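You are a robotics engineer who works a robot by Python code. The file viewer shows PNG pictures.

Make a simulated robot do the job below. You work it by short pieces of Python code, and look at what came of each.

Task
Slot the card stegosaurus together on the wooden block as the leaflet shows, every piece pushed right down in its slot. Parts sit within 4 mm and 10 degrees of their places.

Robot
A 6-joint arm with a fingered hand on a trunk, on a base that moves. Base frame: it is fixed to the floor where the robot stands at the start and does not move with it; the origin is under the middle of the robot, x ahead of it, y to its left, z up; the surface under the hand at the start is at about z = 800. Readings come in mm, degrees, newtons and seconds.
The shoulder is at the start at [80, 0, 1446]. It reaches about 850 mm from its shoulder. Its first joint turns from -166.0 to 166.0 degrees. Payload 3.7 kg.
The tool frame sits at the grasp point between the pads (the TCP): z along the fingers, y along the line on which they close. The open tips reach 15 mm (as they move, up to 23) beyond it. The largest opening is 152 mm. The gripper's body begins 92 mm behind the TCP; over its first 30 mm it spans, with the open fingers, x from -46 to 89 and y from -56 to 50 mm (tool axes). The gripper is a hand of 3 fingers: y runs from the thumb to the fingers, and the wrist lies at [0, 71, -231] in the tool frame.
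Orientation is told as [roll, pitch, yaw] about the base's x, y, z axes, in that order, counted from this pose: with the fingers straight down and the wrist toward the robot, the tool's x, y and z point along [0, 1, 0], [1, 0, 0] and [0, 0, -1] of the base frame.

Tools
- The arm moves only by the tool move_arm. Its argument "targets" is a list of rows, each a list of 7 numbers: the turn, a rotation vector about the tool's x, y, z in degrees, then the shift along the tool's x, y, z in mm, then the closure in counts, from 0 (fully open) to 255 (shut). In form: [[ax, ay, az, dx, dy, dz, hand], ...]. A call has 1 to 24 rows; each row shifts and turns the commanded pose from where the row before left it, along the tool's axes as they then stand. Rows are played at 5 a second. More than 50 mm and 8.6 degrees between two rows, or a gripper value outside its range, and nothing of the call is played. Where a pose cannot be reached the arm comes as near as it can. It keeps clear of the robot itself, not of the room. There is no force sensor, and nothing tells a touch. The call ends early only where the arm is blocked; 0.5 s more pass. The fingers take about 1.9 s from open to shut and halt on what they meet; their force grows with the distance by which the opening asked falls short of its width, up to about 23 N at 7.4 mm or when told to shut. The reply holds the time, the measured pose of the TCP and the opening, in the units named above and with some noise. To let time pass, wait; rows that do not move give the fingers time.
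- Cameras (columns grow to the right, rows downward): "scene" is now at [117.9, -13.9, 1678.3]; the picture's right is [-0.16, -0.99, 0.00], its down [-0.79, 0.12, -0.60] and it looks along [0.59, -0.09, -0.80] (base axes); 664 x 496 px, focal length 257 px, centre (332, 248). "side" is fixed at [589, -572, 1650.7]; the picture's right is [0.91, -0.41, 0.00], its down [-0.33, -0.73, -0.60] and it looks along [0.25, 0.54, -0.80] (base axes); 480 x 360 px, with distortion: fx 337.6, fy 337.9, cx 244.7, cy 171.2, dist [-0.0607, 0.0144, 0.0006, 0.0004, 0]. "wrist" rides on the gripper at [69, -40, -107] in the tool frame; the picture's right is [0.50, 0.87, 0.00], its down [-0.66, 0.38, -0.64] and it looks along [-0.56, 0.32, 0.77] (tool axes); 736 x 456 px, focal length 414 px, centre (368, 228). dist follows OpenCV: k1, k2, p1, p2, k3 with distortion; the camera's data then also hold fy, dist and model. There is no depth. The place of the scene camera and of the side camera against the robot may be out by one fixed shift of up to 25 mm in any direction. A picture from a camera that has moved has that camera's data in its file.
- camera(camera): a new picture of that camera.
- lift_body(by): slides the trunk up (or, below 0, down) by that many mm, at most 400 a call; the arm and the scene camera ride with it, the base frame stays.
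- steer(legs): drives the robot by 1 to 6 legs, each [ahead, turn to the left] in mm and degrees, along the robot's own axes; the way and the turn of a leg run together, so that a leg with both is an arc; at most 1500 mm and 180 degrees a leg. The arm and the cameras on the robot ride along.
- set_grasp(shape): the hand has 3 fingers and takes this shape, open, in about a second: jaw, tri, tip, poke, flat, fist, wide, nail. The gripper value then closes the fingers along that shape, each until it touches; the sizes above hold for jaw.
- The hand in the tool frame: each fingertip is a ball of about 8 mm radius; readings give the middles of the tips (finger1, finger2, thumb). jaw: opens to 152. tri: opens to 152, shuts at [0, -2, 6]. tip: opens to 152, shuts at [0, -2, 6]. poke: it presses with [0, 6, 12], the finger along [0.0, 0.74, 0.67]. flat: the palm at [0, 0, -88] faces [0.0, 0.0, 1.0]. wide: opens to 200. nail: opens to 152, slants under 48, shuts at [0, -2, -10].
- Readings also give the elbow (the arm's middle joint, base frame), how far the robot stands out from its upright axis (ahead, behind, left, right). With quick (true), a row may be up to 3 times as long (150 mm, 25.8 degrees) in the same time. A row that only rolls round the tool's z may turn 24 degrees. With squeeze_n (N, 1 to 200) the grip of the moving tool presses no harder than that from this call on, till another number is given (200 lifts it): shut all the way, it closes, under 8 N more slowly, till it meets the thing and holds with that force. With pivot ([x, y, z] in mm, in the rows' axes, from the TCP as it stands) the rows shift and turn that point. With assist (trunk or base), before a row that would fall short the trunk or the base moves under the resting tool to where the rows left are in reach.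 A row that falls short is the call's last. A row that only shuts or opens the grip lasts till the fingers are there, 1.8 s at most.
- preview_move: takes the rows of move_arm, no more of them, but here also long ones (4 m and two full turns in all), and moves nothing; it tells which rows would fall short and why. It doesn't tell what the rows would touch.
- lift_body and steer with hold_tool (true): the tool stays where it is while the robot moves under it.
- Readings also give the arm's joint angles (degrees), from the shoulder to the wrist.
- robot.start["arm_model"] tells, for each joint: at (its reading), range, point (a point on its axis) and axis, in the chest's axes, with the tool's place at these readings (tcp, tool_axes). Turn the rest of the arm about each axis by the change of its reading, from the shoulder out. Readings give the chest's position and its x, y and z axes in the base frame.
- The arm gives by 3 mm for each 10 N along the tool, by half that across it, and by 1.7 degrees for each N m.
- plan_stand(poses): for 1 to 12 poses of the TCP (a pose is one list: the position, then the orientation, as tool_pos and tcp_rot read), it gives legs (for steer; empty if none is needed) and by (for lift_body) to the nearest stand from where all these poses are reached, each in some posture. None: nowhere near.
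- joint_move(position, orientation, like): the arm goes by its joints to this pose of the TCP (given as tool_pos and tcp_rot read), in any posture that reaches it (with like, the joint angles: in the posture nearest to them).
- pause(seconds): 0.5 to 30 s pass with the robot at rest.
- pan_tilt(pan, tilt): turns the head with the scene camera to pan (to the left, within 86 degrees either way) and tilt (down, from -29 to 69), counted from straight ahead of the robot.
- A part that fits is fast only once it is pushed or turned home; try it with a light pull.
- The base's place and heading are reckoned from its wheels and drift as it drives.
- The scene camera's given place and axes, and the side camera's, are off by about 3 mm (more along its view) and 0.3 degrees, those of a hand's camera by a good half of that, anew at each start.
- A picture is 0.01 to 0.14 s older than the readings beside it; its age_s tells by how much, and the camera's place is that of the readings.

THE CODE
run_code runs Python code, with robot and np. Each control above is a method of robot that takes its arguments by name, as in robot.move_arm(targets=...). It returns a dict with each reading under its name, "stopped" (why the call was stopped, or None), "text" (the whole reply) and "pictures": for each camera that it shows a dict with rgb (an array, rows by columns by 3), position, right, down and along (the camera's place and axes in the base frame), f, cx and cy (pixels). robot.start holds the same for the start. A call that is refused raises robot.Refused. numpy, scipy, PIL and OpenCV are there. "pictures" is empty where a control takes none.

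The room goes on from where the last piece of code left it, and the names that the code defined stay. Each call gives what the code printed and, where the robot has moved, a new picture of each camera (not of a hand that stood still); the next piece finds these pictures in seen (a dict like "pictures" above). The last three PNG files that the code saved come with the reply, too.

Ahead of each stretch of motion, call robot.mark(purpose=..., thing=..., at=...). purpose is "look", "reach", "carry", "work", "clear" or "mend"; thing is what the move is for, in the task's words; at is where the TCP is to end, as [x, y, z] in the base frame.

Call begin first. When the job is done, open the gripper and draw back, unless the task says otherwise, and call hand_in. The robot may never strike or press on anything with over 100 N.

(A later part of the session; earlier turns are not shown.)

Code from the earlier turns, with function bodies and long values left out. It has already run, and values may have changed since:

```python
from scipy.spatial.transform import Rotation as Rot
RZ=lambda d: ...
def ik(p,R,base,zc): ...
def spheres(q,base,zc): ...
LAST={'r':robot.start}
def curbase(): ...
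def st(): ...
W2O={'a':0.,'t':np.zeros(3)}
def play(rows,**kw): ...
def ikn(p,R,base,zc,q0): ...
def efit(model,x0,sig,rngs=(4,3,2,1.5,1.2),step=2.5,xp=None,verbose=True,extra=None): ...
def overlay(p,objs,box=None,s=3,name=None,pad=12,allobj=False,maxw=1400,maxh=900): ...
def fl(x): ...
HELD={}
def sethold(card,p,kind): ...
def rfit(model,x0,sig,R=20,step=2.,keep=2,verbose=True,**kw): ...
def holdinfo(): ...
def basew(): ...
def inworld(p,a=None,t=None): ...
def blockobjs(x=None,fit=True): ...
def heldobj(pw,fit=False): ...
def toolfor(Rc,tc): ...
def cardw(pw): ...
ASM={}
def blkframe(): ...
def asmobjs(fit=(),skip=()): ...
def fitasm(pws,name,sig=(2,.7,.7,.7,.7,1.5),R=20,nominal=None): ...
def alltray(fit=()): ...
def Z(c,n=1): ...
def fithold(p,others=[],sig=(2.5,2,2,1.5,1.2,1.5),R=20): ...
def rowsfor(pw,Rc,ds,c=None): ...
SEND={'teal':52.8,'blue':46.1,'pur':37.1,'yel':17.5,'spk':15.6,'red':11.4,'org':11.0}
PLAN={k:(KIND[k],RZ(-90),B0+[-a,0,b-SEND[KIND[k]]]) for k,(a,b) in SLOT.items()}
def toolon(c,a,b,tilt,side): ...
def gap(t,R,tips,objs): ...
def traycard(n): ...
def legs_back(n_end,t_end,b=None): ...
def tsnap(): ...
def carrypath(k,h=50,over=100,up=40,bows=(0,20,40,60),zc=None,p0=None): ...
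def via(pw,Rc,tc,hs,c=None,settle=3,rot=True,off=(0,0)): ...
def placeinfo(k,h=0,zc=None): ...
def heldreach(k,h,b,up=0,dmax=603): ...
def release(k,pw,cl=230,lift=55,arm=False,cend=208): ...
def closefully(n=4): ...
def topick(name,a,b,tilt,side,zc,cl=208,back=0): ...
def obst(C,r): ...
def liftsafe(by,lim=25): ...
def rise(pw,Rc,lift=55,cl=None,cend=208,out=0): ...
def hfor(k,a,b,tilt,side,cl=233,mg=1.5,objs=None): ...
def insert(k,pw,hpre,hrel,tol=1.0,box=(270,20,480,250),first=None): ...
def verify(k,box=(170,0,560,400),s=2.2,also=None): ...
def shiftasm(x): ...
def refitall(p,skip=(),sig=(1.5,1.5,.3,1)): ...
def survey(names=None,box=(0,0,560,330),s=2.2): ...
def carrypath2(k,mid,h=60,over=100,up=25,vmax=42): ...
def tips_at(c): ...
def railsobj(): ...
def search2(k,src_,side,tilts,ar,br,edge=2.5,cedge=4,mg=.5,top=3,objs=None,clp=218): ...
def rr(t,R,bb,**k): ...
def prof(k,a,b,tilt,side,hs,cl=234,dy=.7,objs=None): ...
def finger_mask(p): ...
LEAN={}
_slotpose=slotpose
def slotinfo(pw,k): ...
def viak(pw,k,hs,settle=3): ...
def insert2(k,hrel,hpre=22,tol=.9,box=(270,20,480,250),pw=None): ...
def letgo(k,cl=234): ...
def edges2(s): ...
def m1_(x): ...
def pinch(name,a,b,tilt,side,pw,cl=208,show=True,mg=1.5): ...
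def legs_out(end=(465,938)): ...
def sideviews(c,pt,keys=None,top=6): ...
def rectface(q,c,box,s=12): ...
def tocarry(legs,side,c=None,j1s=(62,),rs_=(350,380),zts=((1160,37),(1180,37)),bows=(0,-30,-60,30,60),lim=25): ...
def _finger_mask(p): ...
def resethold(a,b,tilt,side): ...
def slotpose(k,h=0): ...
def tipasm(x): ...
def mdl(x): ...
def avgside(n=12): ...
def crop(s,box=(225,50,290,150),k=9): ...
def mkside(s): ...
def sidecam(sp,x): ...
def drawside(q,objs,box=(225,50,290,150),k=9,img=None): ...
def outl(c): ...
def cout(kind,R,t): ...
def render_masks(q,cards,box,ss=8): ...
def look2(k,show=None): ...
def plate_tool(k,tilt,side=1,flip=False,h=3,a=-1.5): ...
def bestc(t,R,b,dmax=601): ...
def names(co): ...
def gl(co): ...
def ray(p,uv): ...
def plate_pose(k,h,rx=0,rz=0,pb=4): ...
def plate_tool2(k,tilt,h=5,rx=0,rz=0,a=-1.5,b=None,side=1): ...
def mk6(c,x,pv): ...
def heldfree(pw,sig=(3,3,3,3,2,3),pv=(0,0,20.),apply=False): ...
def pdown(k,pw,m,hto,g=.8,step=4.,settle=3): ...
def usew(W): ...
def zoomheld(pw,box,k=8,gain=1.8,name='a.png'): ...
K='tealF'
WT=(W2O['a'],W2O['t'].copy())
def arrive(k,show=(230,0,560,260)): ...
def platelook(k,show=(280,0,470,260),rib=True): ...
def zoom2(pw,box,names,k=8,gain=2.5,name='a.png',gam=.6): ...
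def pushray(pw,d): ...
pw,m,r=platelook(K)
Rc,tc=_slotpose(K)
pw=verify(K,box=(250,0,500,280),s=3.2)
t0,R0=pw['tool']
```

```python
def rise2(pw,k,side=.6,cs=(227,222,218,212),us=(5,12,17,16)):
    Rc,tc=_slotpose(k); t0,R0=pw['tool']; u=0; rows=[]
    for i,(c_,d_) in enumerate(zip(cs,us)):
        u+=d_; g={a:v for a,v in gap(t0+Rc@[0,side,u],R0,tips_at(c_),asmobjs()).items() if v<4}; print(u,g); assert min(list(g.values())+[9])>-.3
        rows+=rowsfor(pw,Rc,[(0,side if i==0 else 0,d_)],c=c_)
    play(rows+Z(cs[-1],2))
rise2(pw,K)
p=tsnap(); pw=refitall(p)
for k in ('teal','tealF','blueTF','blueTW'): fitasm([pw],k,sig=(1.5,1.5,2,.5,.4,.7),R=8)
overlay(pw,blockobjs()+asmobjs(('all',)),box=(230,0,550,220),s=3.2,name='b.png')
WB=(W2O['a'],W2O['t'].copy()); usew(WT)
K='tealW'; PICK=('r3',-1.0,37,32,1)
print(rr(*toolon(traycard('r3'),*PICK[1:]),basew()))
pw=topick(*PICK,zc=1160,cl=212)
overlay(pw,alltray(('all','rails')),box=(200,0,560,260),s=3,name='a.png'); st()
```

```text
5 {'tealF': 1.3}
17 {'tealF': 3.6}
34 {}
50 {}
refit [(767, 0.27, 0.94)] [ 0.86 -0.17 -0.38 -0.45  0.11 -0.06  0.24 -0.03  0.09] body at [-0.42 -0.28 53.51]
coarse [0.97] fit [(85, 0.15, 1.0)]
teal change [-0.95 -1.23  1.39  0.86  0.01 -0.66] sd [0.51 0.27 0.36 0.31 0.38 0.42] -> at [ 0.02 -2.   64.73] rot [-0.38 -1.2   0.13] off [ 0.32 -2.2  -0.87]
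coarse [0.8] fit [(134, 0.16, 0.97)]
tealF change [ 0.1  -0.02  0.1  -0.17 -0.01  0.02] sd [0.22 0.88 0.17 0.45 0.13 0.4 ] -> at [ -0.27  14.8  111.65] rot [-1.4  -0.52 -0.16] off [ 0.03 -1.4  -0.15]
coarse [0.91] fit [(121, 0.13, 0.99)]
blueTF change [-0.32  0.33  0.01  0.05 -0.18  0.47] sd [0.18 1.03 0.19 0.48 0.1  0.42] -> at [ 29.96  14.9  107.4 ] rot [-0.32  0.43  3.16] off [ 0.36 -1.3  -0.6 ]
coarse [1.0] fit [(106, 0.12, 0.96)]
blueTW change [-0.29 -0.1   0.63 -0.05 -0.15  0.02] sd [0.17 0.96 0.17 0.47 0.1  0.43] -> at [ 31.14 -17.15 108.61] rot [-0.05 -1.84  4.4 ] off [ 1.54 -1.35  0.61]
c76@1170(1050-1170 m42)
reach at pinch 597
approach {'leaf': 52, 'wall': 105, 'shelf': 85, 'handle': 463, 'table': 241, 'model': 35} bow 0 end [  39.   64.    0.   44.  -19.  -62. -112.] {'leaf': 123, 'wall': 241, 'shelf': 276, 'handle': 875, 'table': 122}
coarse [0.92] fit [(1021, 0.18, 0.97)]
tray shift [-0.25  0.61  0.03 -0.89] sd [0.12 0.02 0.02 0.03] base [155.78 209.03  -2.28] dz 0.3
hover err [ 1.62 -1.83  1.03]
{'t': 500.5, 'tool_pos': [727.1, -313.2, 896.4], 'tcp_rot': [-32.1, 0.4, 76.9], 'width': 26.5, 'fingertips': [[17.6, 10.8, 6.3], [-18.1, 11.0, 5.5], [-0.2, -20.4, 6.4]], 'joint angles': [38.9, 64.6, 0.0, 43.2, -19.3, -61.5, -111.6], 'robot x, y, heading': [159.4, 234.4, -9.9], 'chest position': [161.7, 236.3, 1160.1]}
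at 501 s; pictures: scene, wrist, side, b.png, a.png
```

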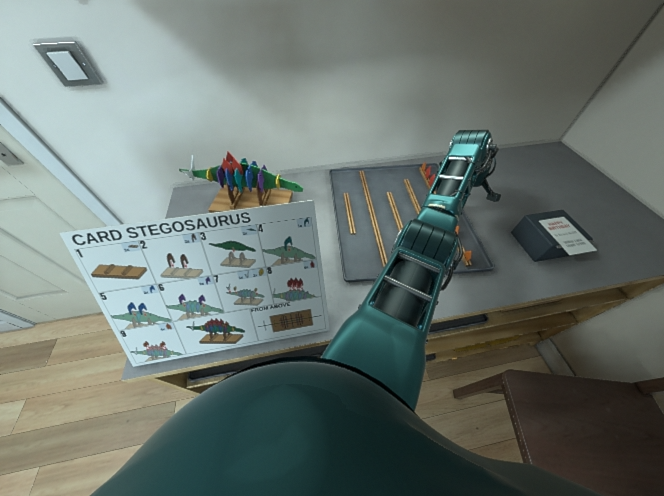

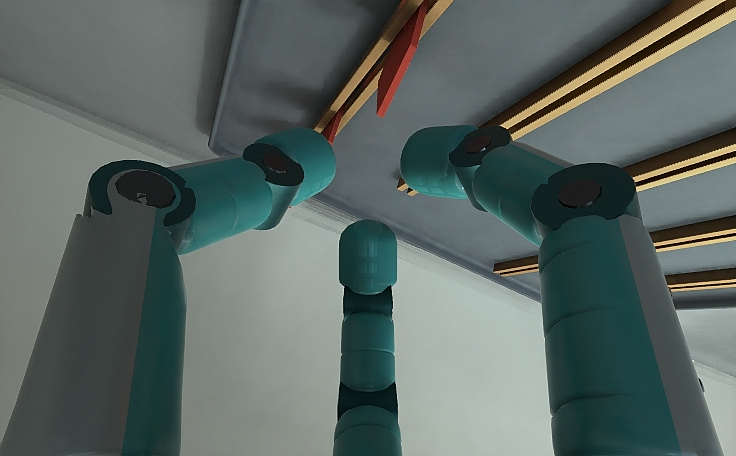

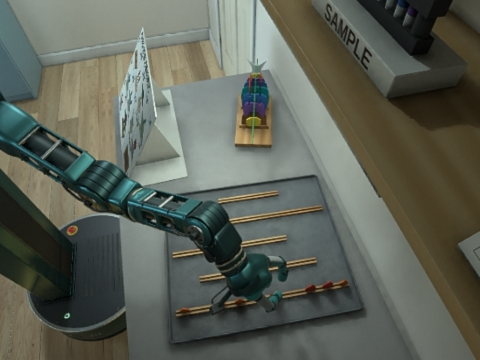

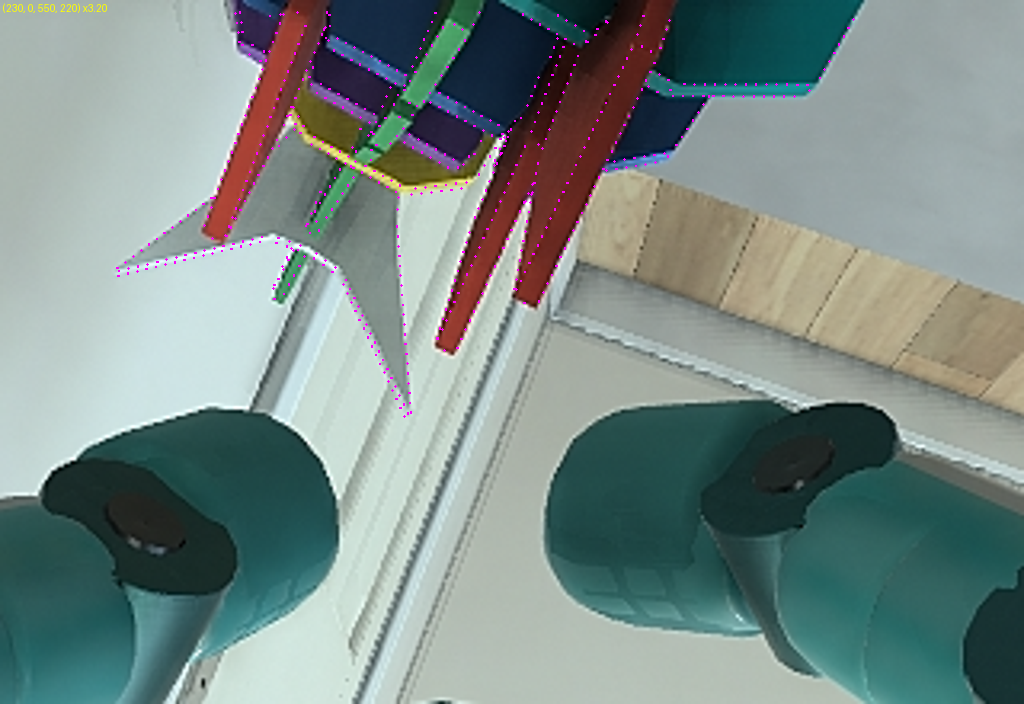

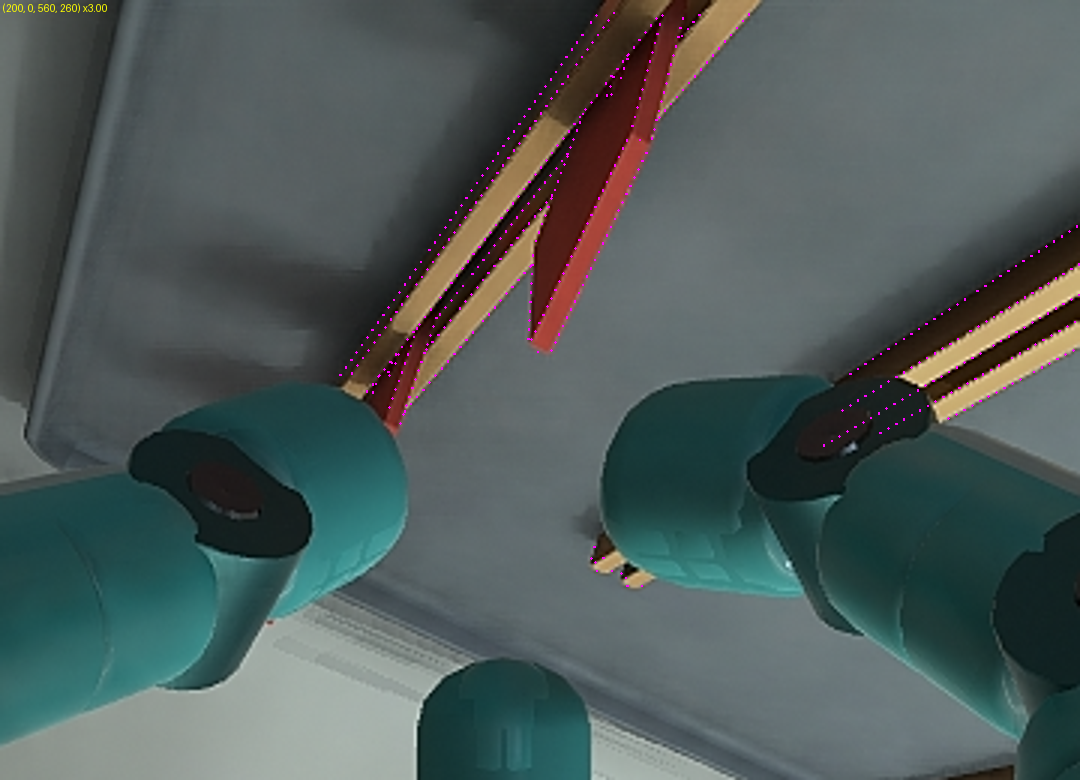

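```python
pw=pinch(*PICK,pw,cl=212)
WT=(W2O['a'],W2O['t'].copy())
def anchor(names=None):
    """put each cross piece's slot end back on its parent's slot floor, keeping its measured turn"""
    for k in (names or [k for k in ASM if k in PLAN]):
        kind,R,t=ASM[k]; Rb,tb=blkframe(); Rn,tn=_slotpose(k); Rn=Rb.T@Rn; tn=Rb.T@(tn-tb); e=np.array([0,0,SEND[kind]])
        d=Rn.T@(t+R@e-(tn+Rn@e)); d2=np.clip(d,[-.45,-.45,-1],[.45,.45,1]); ASM[k]=(kind,R,t+Rn@(d2-d)); print(k,d,Rot.from_matrix(Rn.T@R).as_rotvec(degrees=True))
print(Rot.from_matrix(RZ(180).T@ASM['body'][1]).as_rotvec(degrees=True),ASM['body'][2])
anchor()
usew(WB); LEAN.pop(K,None)
for zc in (1310,1320,1330):
    print(zc); 
    for h in (40,7): 
        try: placeinfo(K,h,zc)
        except Exception as e: print(e)
```

```text
nearest rail6 12.1
coarse [0.88] fit [(1129, 0.27, 0.92)]
tray shift [-0.03 -0.23 -0.06 -0.36] sd [0.03 0.01 0.01 0.02] base [155.29 208.6   -2.22] dz -0.1
piece [ 0.62  0.14 -0.65] [(282, 0.14, 0.98)]
err [-0.3  -0.28  0.37] [0.06 0.05 0.02]
[[6.0, 3.2, 3.5], [-6.4, 3.4, 4.4], [0.1, -10.1, 6.2]]
held fit [(161, 0.12, 0.97)] q 0.97 change [-1.22 -0.12  0.86  0.03  1.29 -0.3 ] | pinch in card [-1.04 -1.29 37.27], normal in tool [0.024, 1.0, 0.011], tilt -31.9
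[[6.0, 3.2, 3.5], [-6.4, 3.4, 4.4], [0.1, -10.1, 6.2]]
[-0.77  0.05 -0.26] [-0.42 -0.28 53.51]
teal [-0.25  0.84 -1.1 ] [-0.42 -1.97  0.39]
blueT [-0.13  0.83  0.37] [ 0.55 -0.92  2.6 ]
blueH [ 0.39 -0.39  0.67] [ 0.65 -0.95 -2.74]
purH [ 0.92 -0.22 -0.5 ] [ 0.03  0.48 -1.06]
purT [-0.29  0.38  0.62] [-0.28 -0.51 -0.09]
yelH [ 0.63 -0.2  -0.37] [0.28 0.09 3.19]
spk [-1.1  -0.19  0.66] [ 0.75 -0.46  1.36]
yelT [-0.64 -0.07  0.71] [-0.29  0.44  1.  ]
blueTF [ 0.86  0.05 -1.17] [-0.14  1.04  0.83]
blueTW [ 0.3  -0.08 -0.05] [ 0.09 -1.23  2.06]
tealF [-0.35 -0.14  0.96] [-0.2  -0.89 -0.3 ]
1310
h 40 reach 593 [  -4.   64.    0.   38.    9.  -54. -148.] {'leaf': 40, 'wall': 78, 'shelf': 114, 'handle': 430, 'table': 242} open {} shut {}
h 7 reach 600 [  -4.   64.    0.   31.   10.  -47. -150.] {'leaf': 41, 'wall': 77, 'shelf': 147, 'handle': 431, 'table': 209} open {'body': 3.6, 'teal': 9.7, 'blueTW': 11.1, 'tealF': 9.1} shut {'body': 9.6, 'tealF': 11.6}
1320
h 40 reach 595 [  -4.   63.    0.   37.   10.  -52. -149.] {'leaf': 48, 'wall': 78, 'shelf': 114, 'handle': 430, 'table': 242} open {} shut {}
h 7 reach 602 [  -4.   64.    0.   28.   11.  -44. -151.] {'leaf': 52, 'wall': 77, 'shelf': 147, 'handle': 431, 'table': 209} open {'body': 3.6, 'teal': 9.7, 'blueTW': 11.1, 'tealF': 9.1} shut {'body': 9.6, 'tealF': 11.6}
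1330
h 40 reach 597 [  -4.   63.    0.   35.   10.  -50. -149.] {'leaf': 56, 'wall': 78, 'shelf': 114, 'handle': 430, 'table': 242} open {} shut {}
h 7 reach 605 [  -4.   65.    0.   24.   12.  -41. -152.] {'leaf': 63, 'wall': 77, 'shelf': 147, 'handle': 431, 'table': 209} open {'body': 3.6, 'teal': 9.7, 'blueTW': 11.1, 'tealF': 9.1} shut {'body': 9.6, 'tealF': 11.6}
at 505 s; pictures: scene, wrist, side, a.png
```

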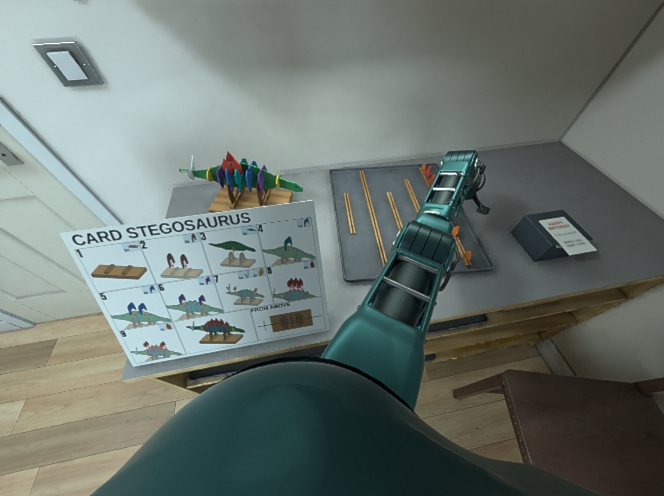

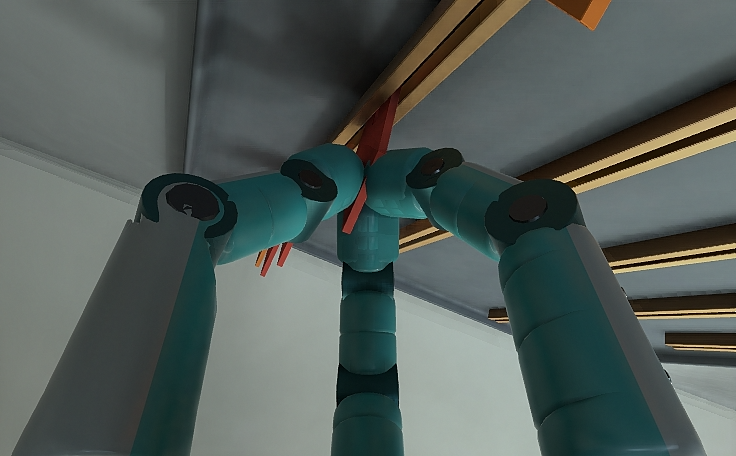

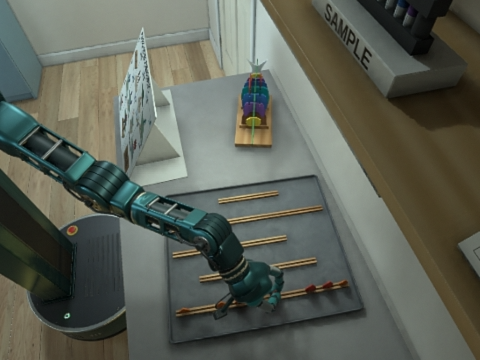

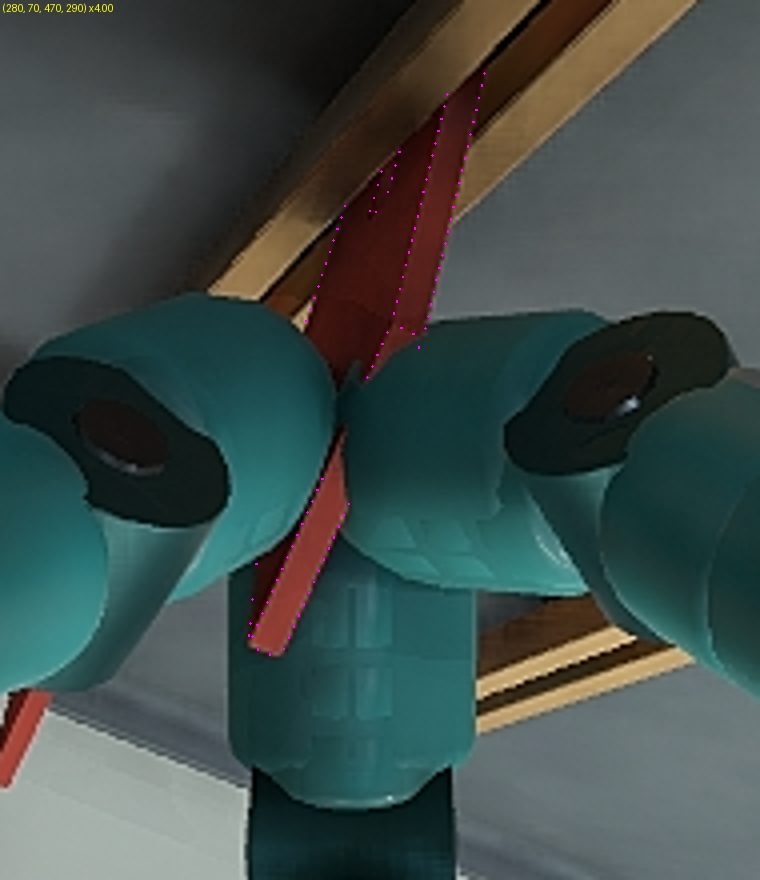

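```python
robot.mark(purpose='carry',thing='red plate',at=fl(toolfor(*slotpose(K,7))[0]))
liftsafe(1316-curbase()[1])
p=tsnap(); q_=inworld(p)
fithold(q_,[],sig=(3,3,3,2,1.5,4),R=30)
for i in range(5):
    x=heldfree(q_,apply=True)
    if np.abs(x).max()<.3: break
overlay(q_,[heldobj(q_,True)],box=(300,50,450,260),s=4,name='a.png')
```

```text
trunk 1160 by 156 {'leaf': 128, 'wall': 223, 'shelf': 176, 'handle': 878, 'table': 91}
held fit [(182, 0.14, 0.98)] q 0.98 change [ 1.59  0.28  0.8   0.15  0.18 -0.15] | pinch in card [-1.19 -1.46 37.42], normal in tool [0.021, 1.0, -0.02], tilt -32.2
free held fit [(371, 0.14, 0.99)] [-0.   -0.02  0.01  0.01 -0.    0.  ] sd [0.08 0.28 0.1  0.3  0.08 0.19]
pinch in card [-1.19 -1.46 37.42], normal in tool [0.021, 1.0, -0.02], tilt -32.2
at 507 s; pictures: scene, wrist, side, a.png
```

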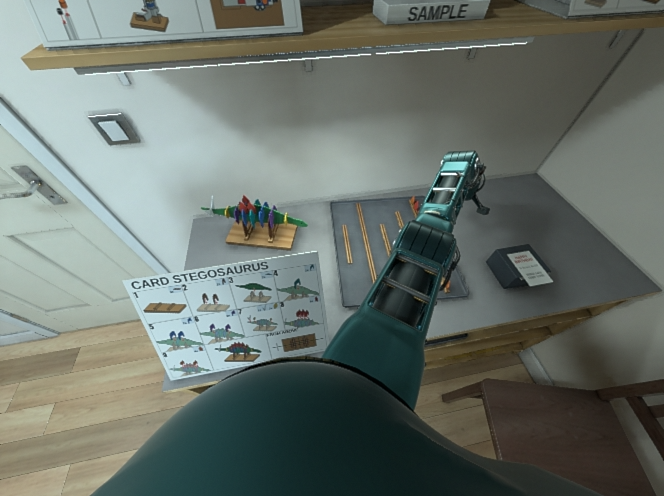

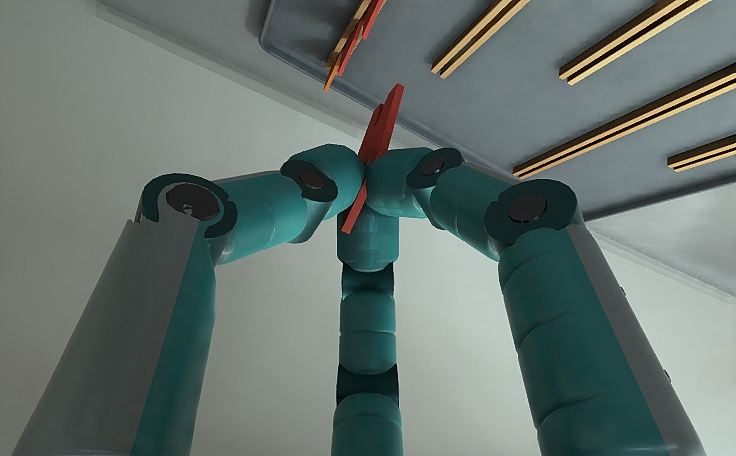

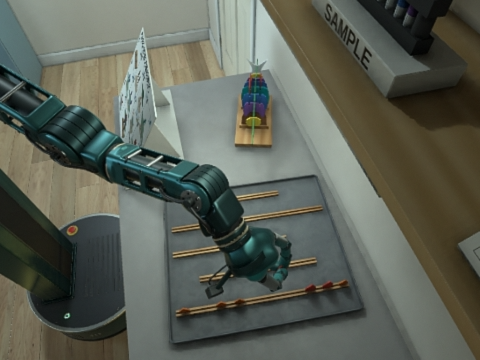

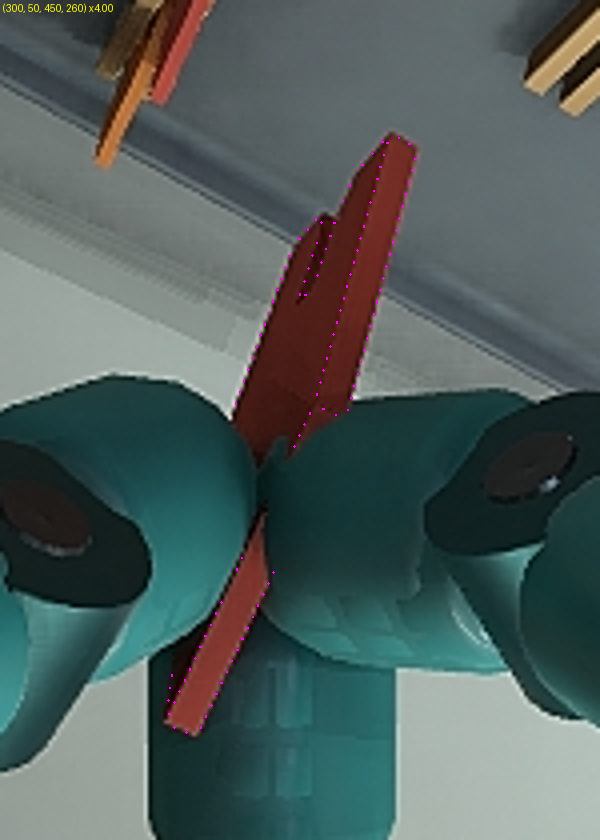

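```python
placeinfo(K,7)
out=carrypath(K,h=44,over=88,up=0,bows=(20,)); assert out[0][0]>33
r=play(out[0][2]+Z(253,3)); print(r.get('stopped'))
pw,m,r=arrive(K); pushray(pw,1.1); m,r=slotinfo(pw,K); placeinfo(K,6)
```

```text
h 7 reach 598 [  -5.   62.    0.   34.    9.  -45. -149.] {'leaf': 38, 'wall': 79, 'shelf': 150, 'handle': 431, 'table': 209} open {'body': 3.4, 'teal': 9.4, 'blueTW': 11.0, 'tealF': 9.1} shut {'body': 9.6, 'tealF': 11.3}
20 {'leaf': 39, 'wall': 74, 'shelf': 69, 'handle': 430, 'table': 235, 'model': 24, 'held': 43, 'd': 597} 19
None
block fit [(1019, 0.3, 0.91)] shift [-2.18 -0.68  0.12  0.89  0.04 -0.06]
held fit [(132, 0.28, 0.77)] q 0.87 change [ 0.26  2.1   0.34 -2.03 -0.47  0.85] | pinch in card [ 0.87 -1.01 36.64], normal in tool [0.023, 0.999, -0.027], tilt -34.3
refit [(993, 0.29, 0.97)] [ 0.19  0.33  0.01  0.05  0.07 -0.04 -0.46 -0.    0.04] body at [-0.88 -0.27 53.51]
free held fit [(312, 0.15, 0.87)] [ 0.06 -0.18  0.07 -0.55 -0.15  0.36] sd [0.11 0.39 0.13 0.66 0.18 0.49]
pinch in card [ 1.47 -0.84 36.28], normal in tool [0.024, 0.999, -0.029], tilt -34.2
free held fit [(296, 0.26, 0.79)] [-0.04  0.68  0.11 -1.   -0.28  0.93] sd [0.1  0.36 0.12 0.47 0.13 0.33]
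pinch in card [ 2.28 -0.58 35.38], normal in tool [0.025, 0.999, -0.029], tilt -34.8
free held fit [(296, 0.26, 0.79)] [ 0.01 -0.05  0.01 -0.04 -0.01  0.01] sd [0.11 0.38 0.12 0.48 0.13 0.33]
pinch in card [ 2.33 -0.57 35.36], normal in tool [0.025, 0.999, -0.029], tilt -34.8
coarse [0.97] fit [(237, 0.15, 0.98)]
teal change [ 0.45 -0.24 -0.69  0.5  -0.04  0.49] sd [0.16 0.1  0.09 0.14 0.13 0.18] -> at [-0.87 -2.49 65.32] rot [ 0.08 -1.4  -0.56] off [-0.57 -2.69 -0.28]
tealW at slot (along,across,height) [-4.63 -1.7  45.75] rot [0.65 2.98 1.14]
tealW at slot (along,across,height) [-3.75 -1.44 45.14] rot [0.65 2.98 1.14]
h 6 reach 592 [  -4.   58.    0.   40.   11.  -46. -148.] {'leaf': 20, 'wall': 81, 'shelf': 160, 'handle': 432, 'table': 204} open {'body': 0.5, 'teal': 5.3, 'blueH': 11.9, 'blueTW': 9.5, 'tealF': 7.1} shut {'body': 6.0, 'teal': 8.6, 'tealF': 9.2}
at 512 s; pictures: scene, wrist, side, a.png
```

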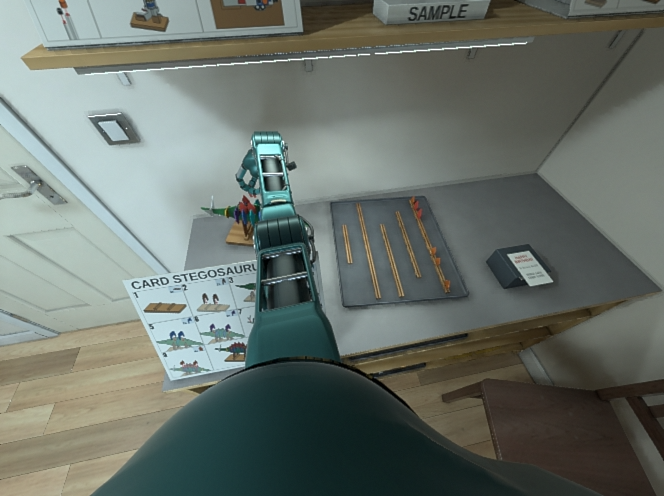

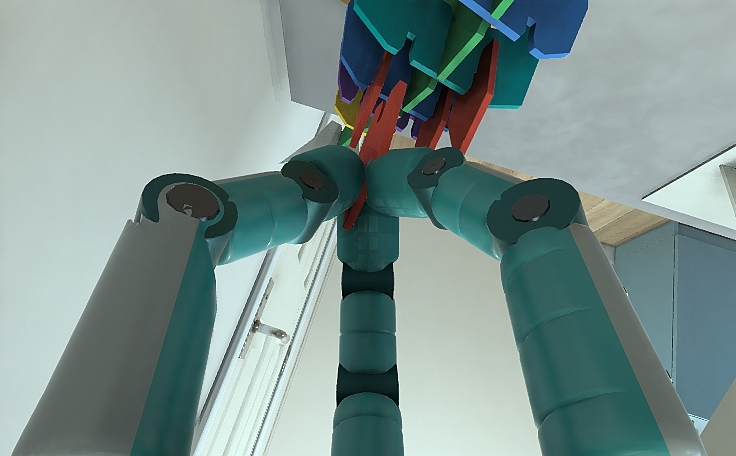

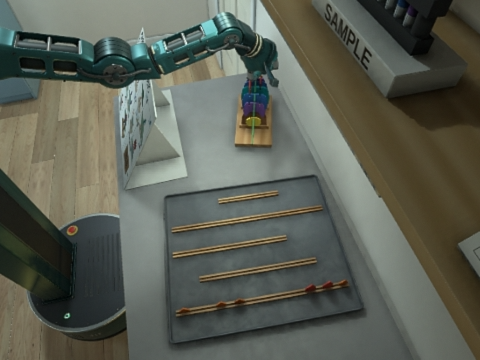

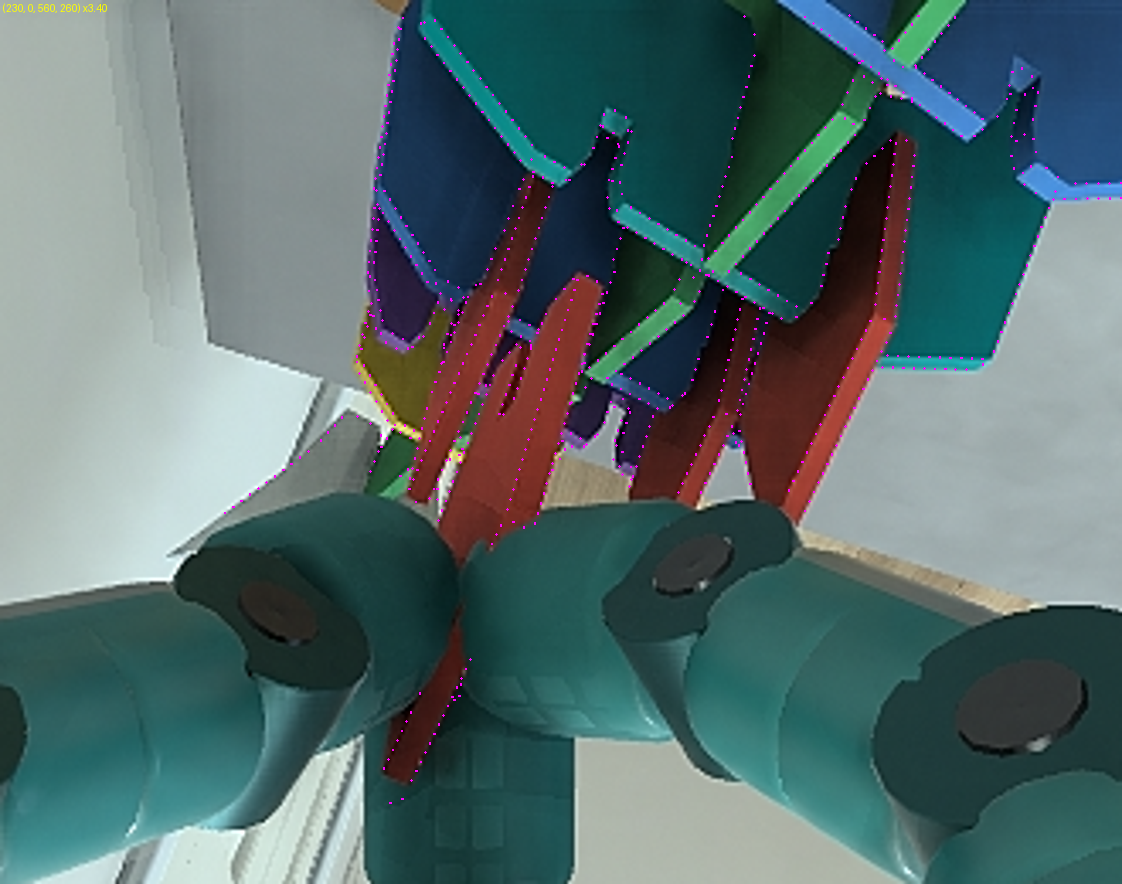

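```python
def heldmulti(pw,H0,slides=(0,1.5,3,5,7,9),nd=-.9):
    """refit the hold from several assumed slides; the pinch keeps the card near its known plane"""
    best=None; oth=blockobjs(fit=False)+asmobjs(); pv=np.array([0,0,20.])
    for s_ in slides:
        HELD.update(H0); HELD['t']=H0['t']-H0['R'][:,2]*s_
        for i in range(3):
            c=cardw(pw); x,sd=rfit(lambda x:[(pw,[mk6(c,x,pv)]+oth)],np.zeros(6),[2,2,2,.8,.6,1.2],R=4,step=1.,verbose=False); sethold(mk6(c,x,pv),pw,HELD['kind'])
        n_,rms,fr=efit.info[0]; print(s_,efit.info,holdinfo()); sc=n_*fr*(1-rms)
        if best is None or sc>best[0]: best=(sc,dict(HELD))
    HELD.update(best[1]); print('taken',holdinfo())
resethold(-1.2,37.4,32.2,1); HELD['t']=HELD['t']+[0,.7,0]; Hs=dict(HELD); print(holdinfo())
heldmulti(pw,Hs,slides=(0,1.5,3))
m,r=slotinfo(pw,K)
zoom2(pw,(335,70,420,240),[],k=5,gain=1.5)
```

```text
pinch in card [-1.2 -1.4 37.4], normal in tool [0.0, 1.0, -0.0], tilt -32.2
0 [(321, 0.16, 0.88)] pinch in card [-0.65 -1.53 38.44], normal in tool [0.02, 0.999, -0.026], tilt -33.1
1.5 [(321, 0.16, 0.88)] pinch in card [-0.64 -1.53 38.44], normal in tool [0.02, 0.999, -0.026], tilt -33.1
3 [(322, 0.16, 0.88)] pinch in card [-0.77 -1.56 38.48], normal in tool [0.02, 0.999, -0.026], tilt -33.2
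taken pinch in card [-0.77 -1.56 38.48], normal in tool [0.02, 0.999, -0.026], tilt -33.2
tealW at slot (along,across,height) [-0.74 -0.6  42.47] rot [0.65 1.41 0.75]
at 512 s; pictures: a.png
```

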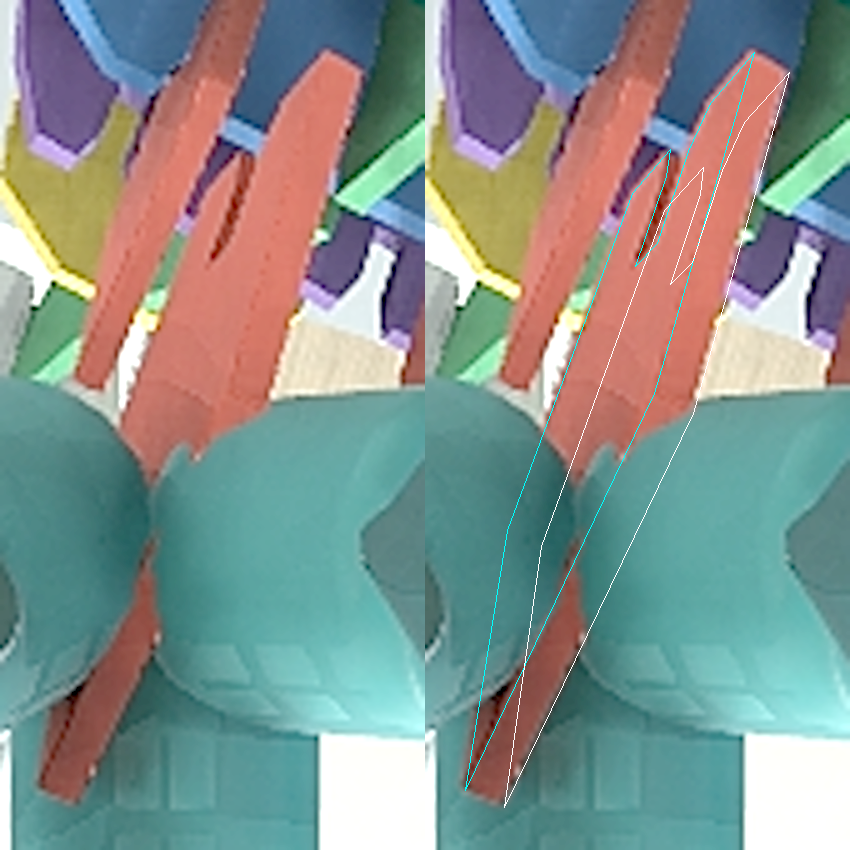

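```python
pushray(pw,1.0); LEAN[K]=(1.2,0,6)
for h in (24,6): placeinfo(K,h)
base,zc=curbase(); t_,R_=toolfor(*slotpose(K,6)); assert obst(*spheres(ikn(t_,R_,base,zc,np.array(LAST['r']['joint angles'])),base,zc))['leaf']>28 and ik(t_,R_,base,zc)[1]<603
def platelook(k,show=(280,0,470,260),rib=True):
    p=tsnap(); pw=refitall(p)
    H1=dict(HELD); pushray(pw,-1.0); c=cardw(pw); oth=blockobjs(fit=False)+asmobjs(); pv=np.array([0,0,20.])
    x,sd=rfit(lambda x:[(pw,[mk6(c,x,pv)]+oth)],np.zeros(6),[1.5,1.5,1.5,.3,.3,1.5],R=6,step=1.,verbose=False); print('hold',efit.info,x)
    if np.abs(x[:3]).max()>.8 or np.abs(x[3:]).max()>.4: sethold(mk6(c,x,pv),pw,HELD['kind']); pushray(pw,1.0); print('hold changed:',holdinfo())
    else: HELD.update(H1)
    if rib: fitasm([pw],k[:-1],sig=(.4,.7,2,.4,.1,.2),R=6)
    LAST['pw']=pw; m,r=slotinfo(pw,k)
    if show: overlay(pw,blockobjs()+asmobjs(('all',))+[heldobj(pw,True)],box=show,s=3.4,name='a.png')
    return pw,m,r
viak(pw,K,[33,24.5])
pw,m,r=platelook(K)
if abs(m[:2]).max()<1.4 and abs(r).max()<1.5:
    pdown(K,pw,m,13.5,g=.7); pw,m,r=platelook(K)
```

```text
h 24 reach 592 [  -4.   61.    0.   40.   10.  -50. -147.] {'leaf': 34, 'wall': 79, 'shelf': 133, 'handle': 434, 'table': 227} open {} shut {}
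h 6 reach 596 [  -4.   61.    0.   36.   10.  -46. -148.] {'leaf': 33, 'wall': 79, 'shelf': 151, 'handle': 434, 'table': 209} open {'body': 4.7, 'teal': 10.1, 'tealF': 10.3} shut {'body': 9.9}
refit [(941, 0.24, 0.95)] [ 0.65  0.66  0.36 -0.75  0.03 -0.01 -0.04 -0.01  0.08] body at [-0.92 -0.26 53.51]
hold [(344, 0.14, 0.95)] [ 0.23 -0.36  0.   -0.28 -0.04  0.1 ]
coarse [0.96] fit [(262, 0.16, 0.98)]
teal change [ 0.14 -0.11 -0.34  0.16 -0.04  0.09] sd [0.13 0.09 0.1  0.11 0.09 0.1 ] -> at [-0.95 -2.66 65.41] rot [ 0.22 -1.42 -0.89] off [-0.65 -2.86 -0.19]
tealW at slot (along,across,height) [ 0.15  0.98 24.65] rot [-0.27  0.15 -0.19]
refit [(864, 0.24, 0.94)] [-0.81  0.2   0.1   0.94  0.15  0.01 -0.31  0.25  0.09] body at [-1.22  0.02 53.51]
hold [(331, 0.14, 0.95)] [ 0.26 -0.48 -0.21 -0.26 -0.    0.12]
coarse [0.95] fit [(199, 0.16, 0.97)]
teal change [-0.08 -0.31 -0.21  0.21 -0.02 -0.08] sd [0.14 0.11 0.13 0.11 0.09 0.12] -> at [-1.28 -2.61 65.33] rot [ 0.14 -1.64 -1.1 ] off [-0.98 -2.81 -0.27]
tealW at slot (along,across,height) [ 1.78  0.22 13.77] rot [ 0.09 -0.09 -0.2 ]
at 515 s; pictures: scene, wrist, side, a.png
```

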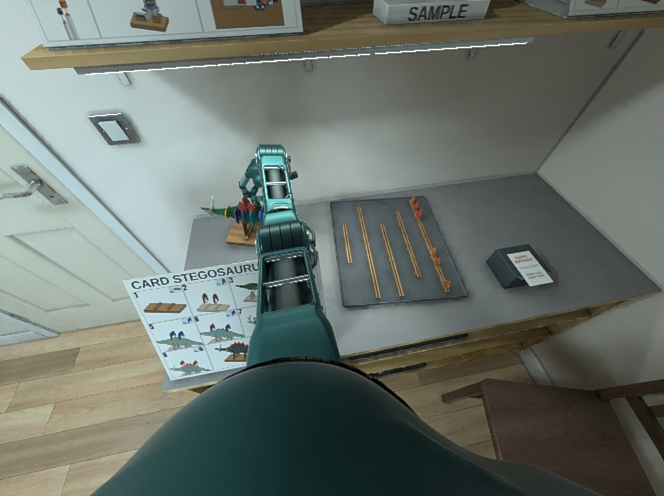

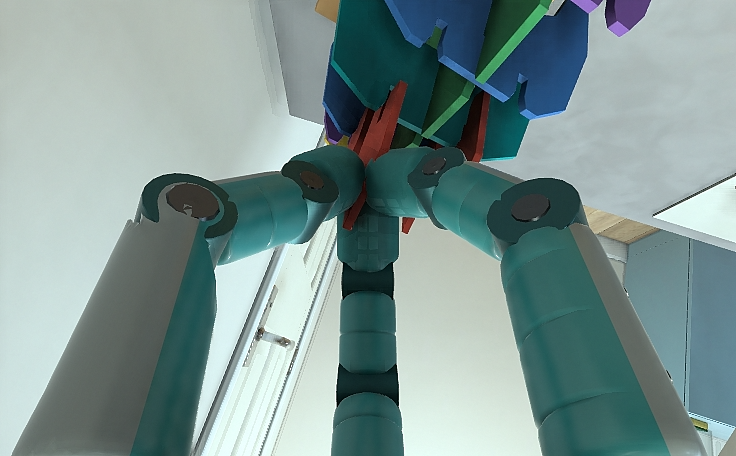

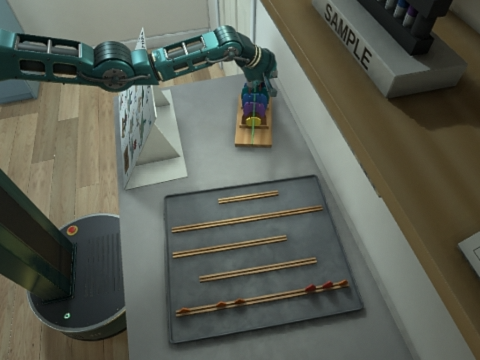

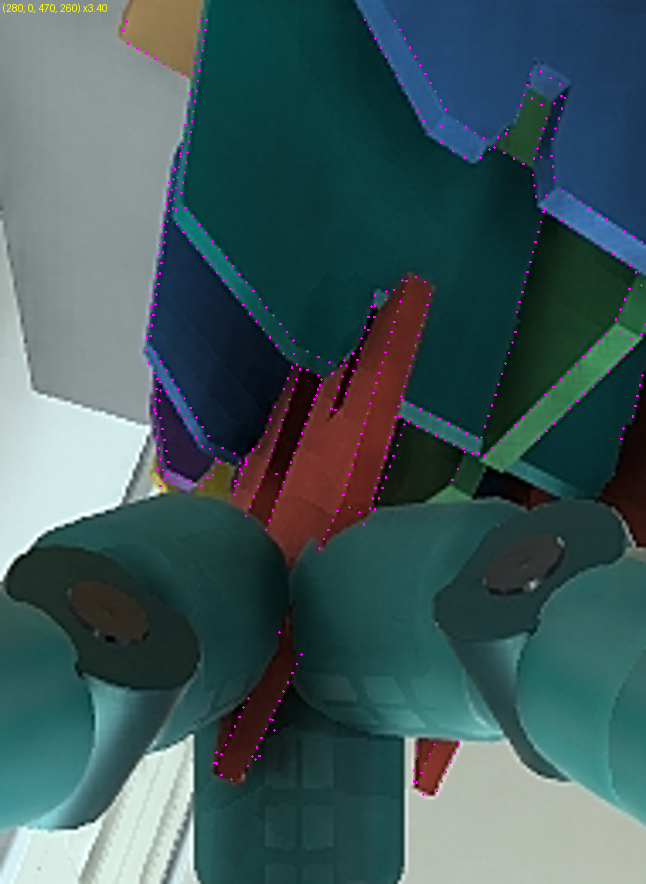

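```python
Rc,tc=_slotpose(K)
play(rowsfor(pw,Rc,[(-1.5,-.15,-.8)],c=253)+Z(253,3))
pw,m,r=platelook(K,show=None)
if abs(m[0])<1.2:
    pdown(K,pw,m,7.0,g=.5,step=3); pw,m,r=platelook(K)
    print({a:v for a,v in gap(*pw['tool'],tips_at(230),asmobjs()).items() if v<10})
```

```text
refit [(868, 0.24, 0.93)] [ 1.59 -1.14  0.04 -0.54  0.16 -0.01 -0.1   0.18 -0.03] body at [-1.33  0.19 53.51]
hold [(318, 0.16, 0.93)] [ 0.21 -0.31 -0.23 -0.21 -0.    0.08]
coarse [0.96] fit [(192, 0.16, 0.96)]
teal change [-0.01 -0.04  0.01  0.03 -0.   -0.04] sd [0.14 0.12 0.14 0.11 0.09 0.12] -> at [-1.39 -2.46 65.29] rot [ 0.13 -1.71 -1.09] off [-1.09 -2.66 -0.31]
tealW at slot (along,across,height) [ 0.82  0.09 12.58] rot [ 0.11 -0.1  -0.21]
refit [(791, 0.31, 0.86)] [-0.97 -0.45  0.    0.87  0.08 -0.    0.62  0.18  0.3 ] body at [-0.71  0.46 53.51]
hold [(277, 0.15, 0.93)] [ 0.07 -0.57 -0.26 -0.06 -0.07  0.1 ]
coarse [0.91] fit [(165, 0.13, 0.99)]
teal change [-0.06  1.33 -2.62 -1.13 -0.04 -0.02] sd [0.15 0.12 0.21 0.1  0.09 0.14] -> at [-0.79 -1.13 65.22] rot [ 0.11 -0.07 -3.7 ] off [-0.49 -1.33 -0.38]
tealW at slot (along,across,height) [ 0.5  -0.39  7.21] rot [-1.53  0.01  2.45]
{'body': 5.4}
at 518 s; pictures: scene, wrist, side, a.png
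```

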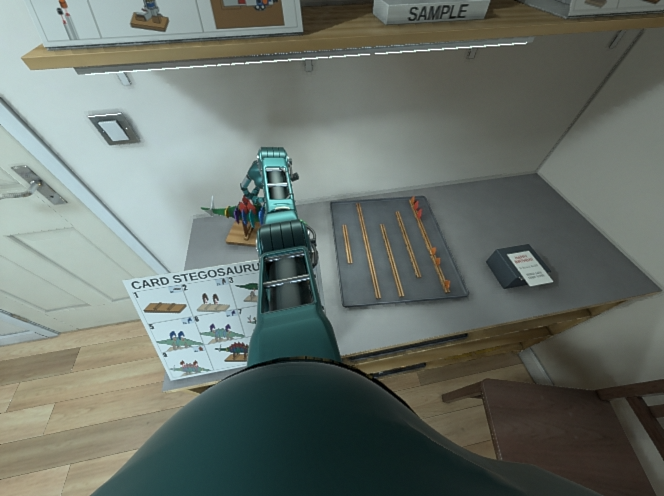

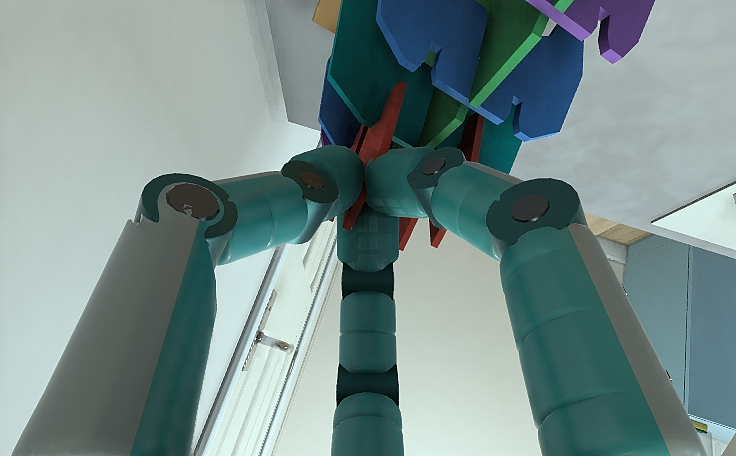

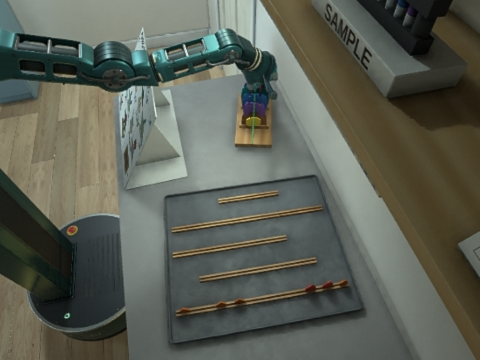

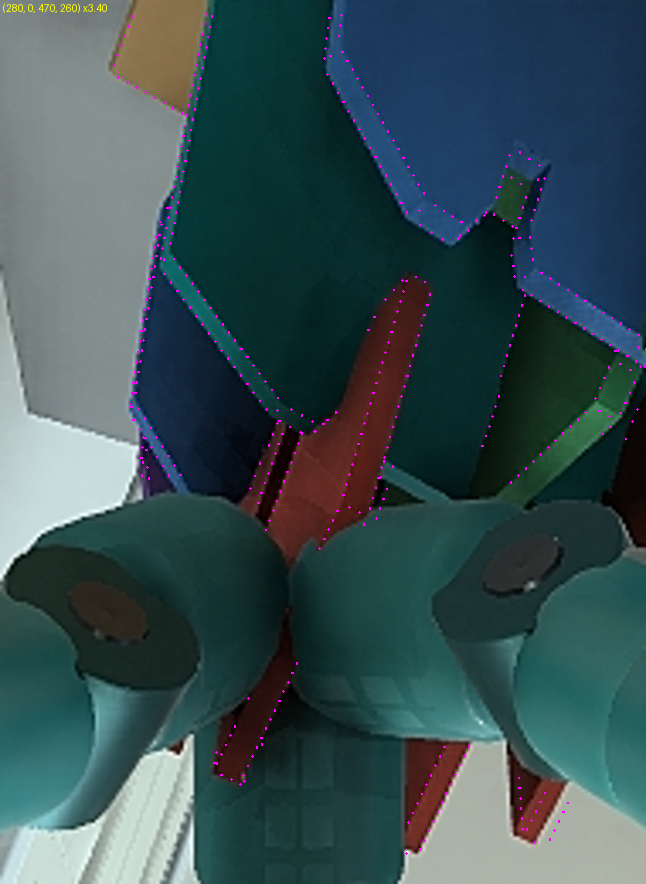

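```python
Rc,tc=_slotpose(K)
play(rowsfor(pw,Rc,[(1.5,.2,-1.6)],c=253)+Z(253,3))
pw,m,r=platelook(K,show=None); g_={a:v for a,v in gap(*pw['tool'],tips_at(230),asmobjs()).items() if v<10}; print(g_)
assert m[2]<7 and min(g_.values())>1
letgo(K,cl=231)
pw=verify(K,box=(250,0,500,280),s=3.2)
t0,R0=pw['tool']
for u in (0,5,10,20,30): print(u,{a:v for a,v in gap(t0+Rc@[0,0,u],R0,LAST['r']['fingertips'],asmobjs()).items() if v<8})
```

```text
refit [(729, 0.29, 0.78)] [-1.31  0.23 -0.02 -0.5   0.22  0.06  0.01  0.51  0.01] body at [-0.7   0.97 53.51]
hold [(248, 0.13, 0.89)] [-0.03 -0.28 -0.48  0.09 -0.01  0.02]
coarse [0.8] fit [(174, 0.19, 0.95)]
teal change [-0.32 -0.    5.2   0.25  0.04  0.14] sd [0.16 0.13 0.22 0.12 0.09 0.14] -> at [-0.75 -0.87 65.37] rot [-0.21 -0.06  1.5 ] off [-0.45 -1.07 -0.23]
tealW at slot (along,across,height) [0.85 0.11 5.93] rot [-1.4  -0.38 -2.75]
{'body': 4.0, 'teal': 9.1, 'tealF': 9.5}
open [[11.6, 7.3, 6.1], [-11.9, 7.6, 5.7], [0.7, -14.3, 5.6]]
block fit [(837, 0.28, 0.83)] shift [-0.23  0.47  0.05 -0.29  0.1  -0.07]
refit [(841, 0.29, 0.83)] [ 0.46 -0.26 -0.01  0.    0.22  0.03 -0.1   0.38  0.1 ] body at [-0.8   1.38 53.51]
coarse [0.83] fit [(165, 0.17, 0.94)]
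tealW change [ 0.58 -2.54  1.91 -0.16  0.09  0.6 ] sd [0.2  1.1  0.14 0.41 0.09 0.44] -> at [ -0.43 -16.41 112.16] rot [ 0.64 -2.33  3.41] off [-0.13 -0.61  0.36]
0 {'body': 4.8, 'tealW': 1.0}
5 {'tealW': 0.9}
10 {'tealW': 1.0}
20 {'tealW': 4.5}
30 {}
at 521 s; pictures: scene, wrist, side, a.png
```

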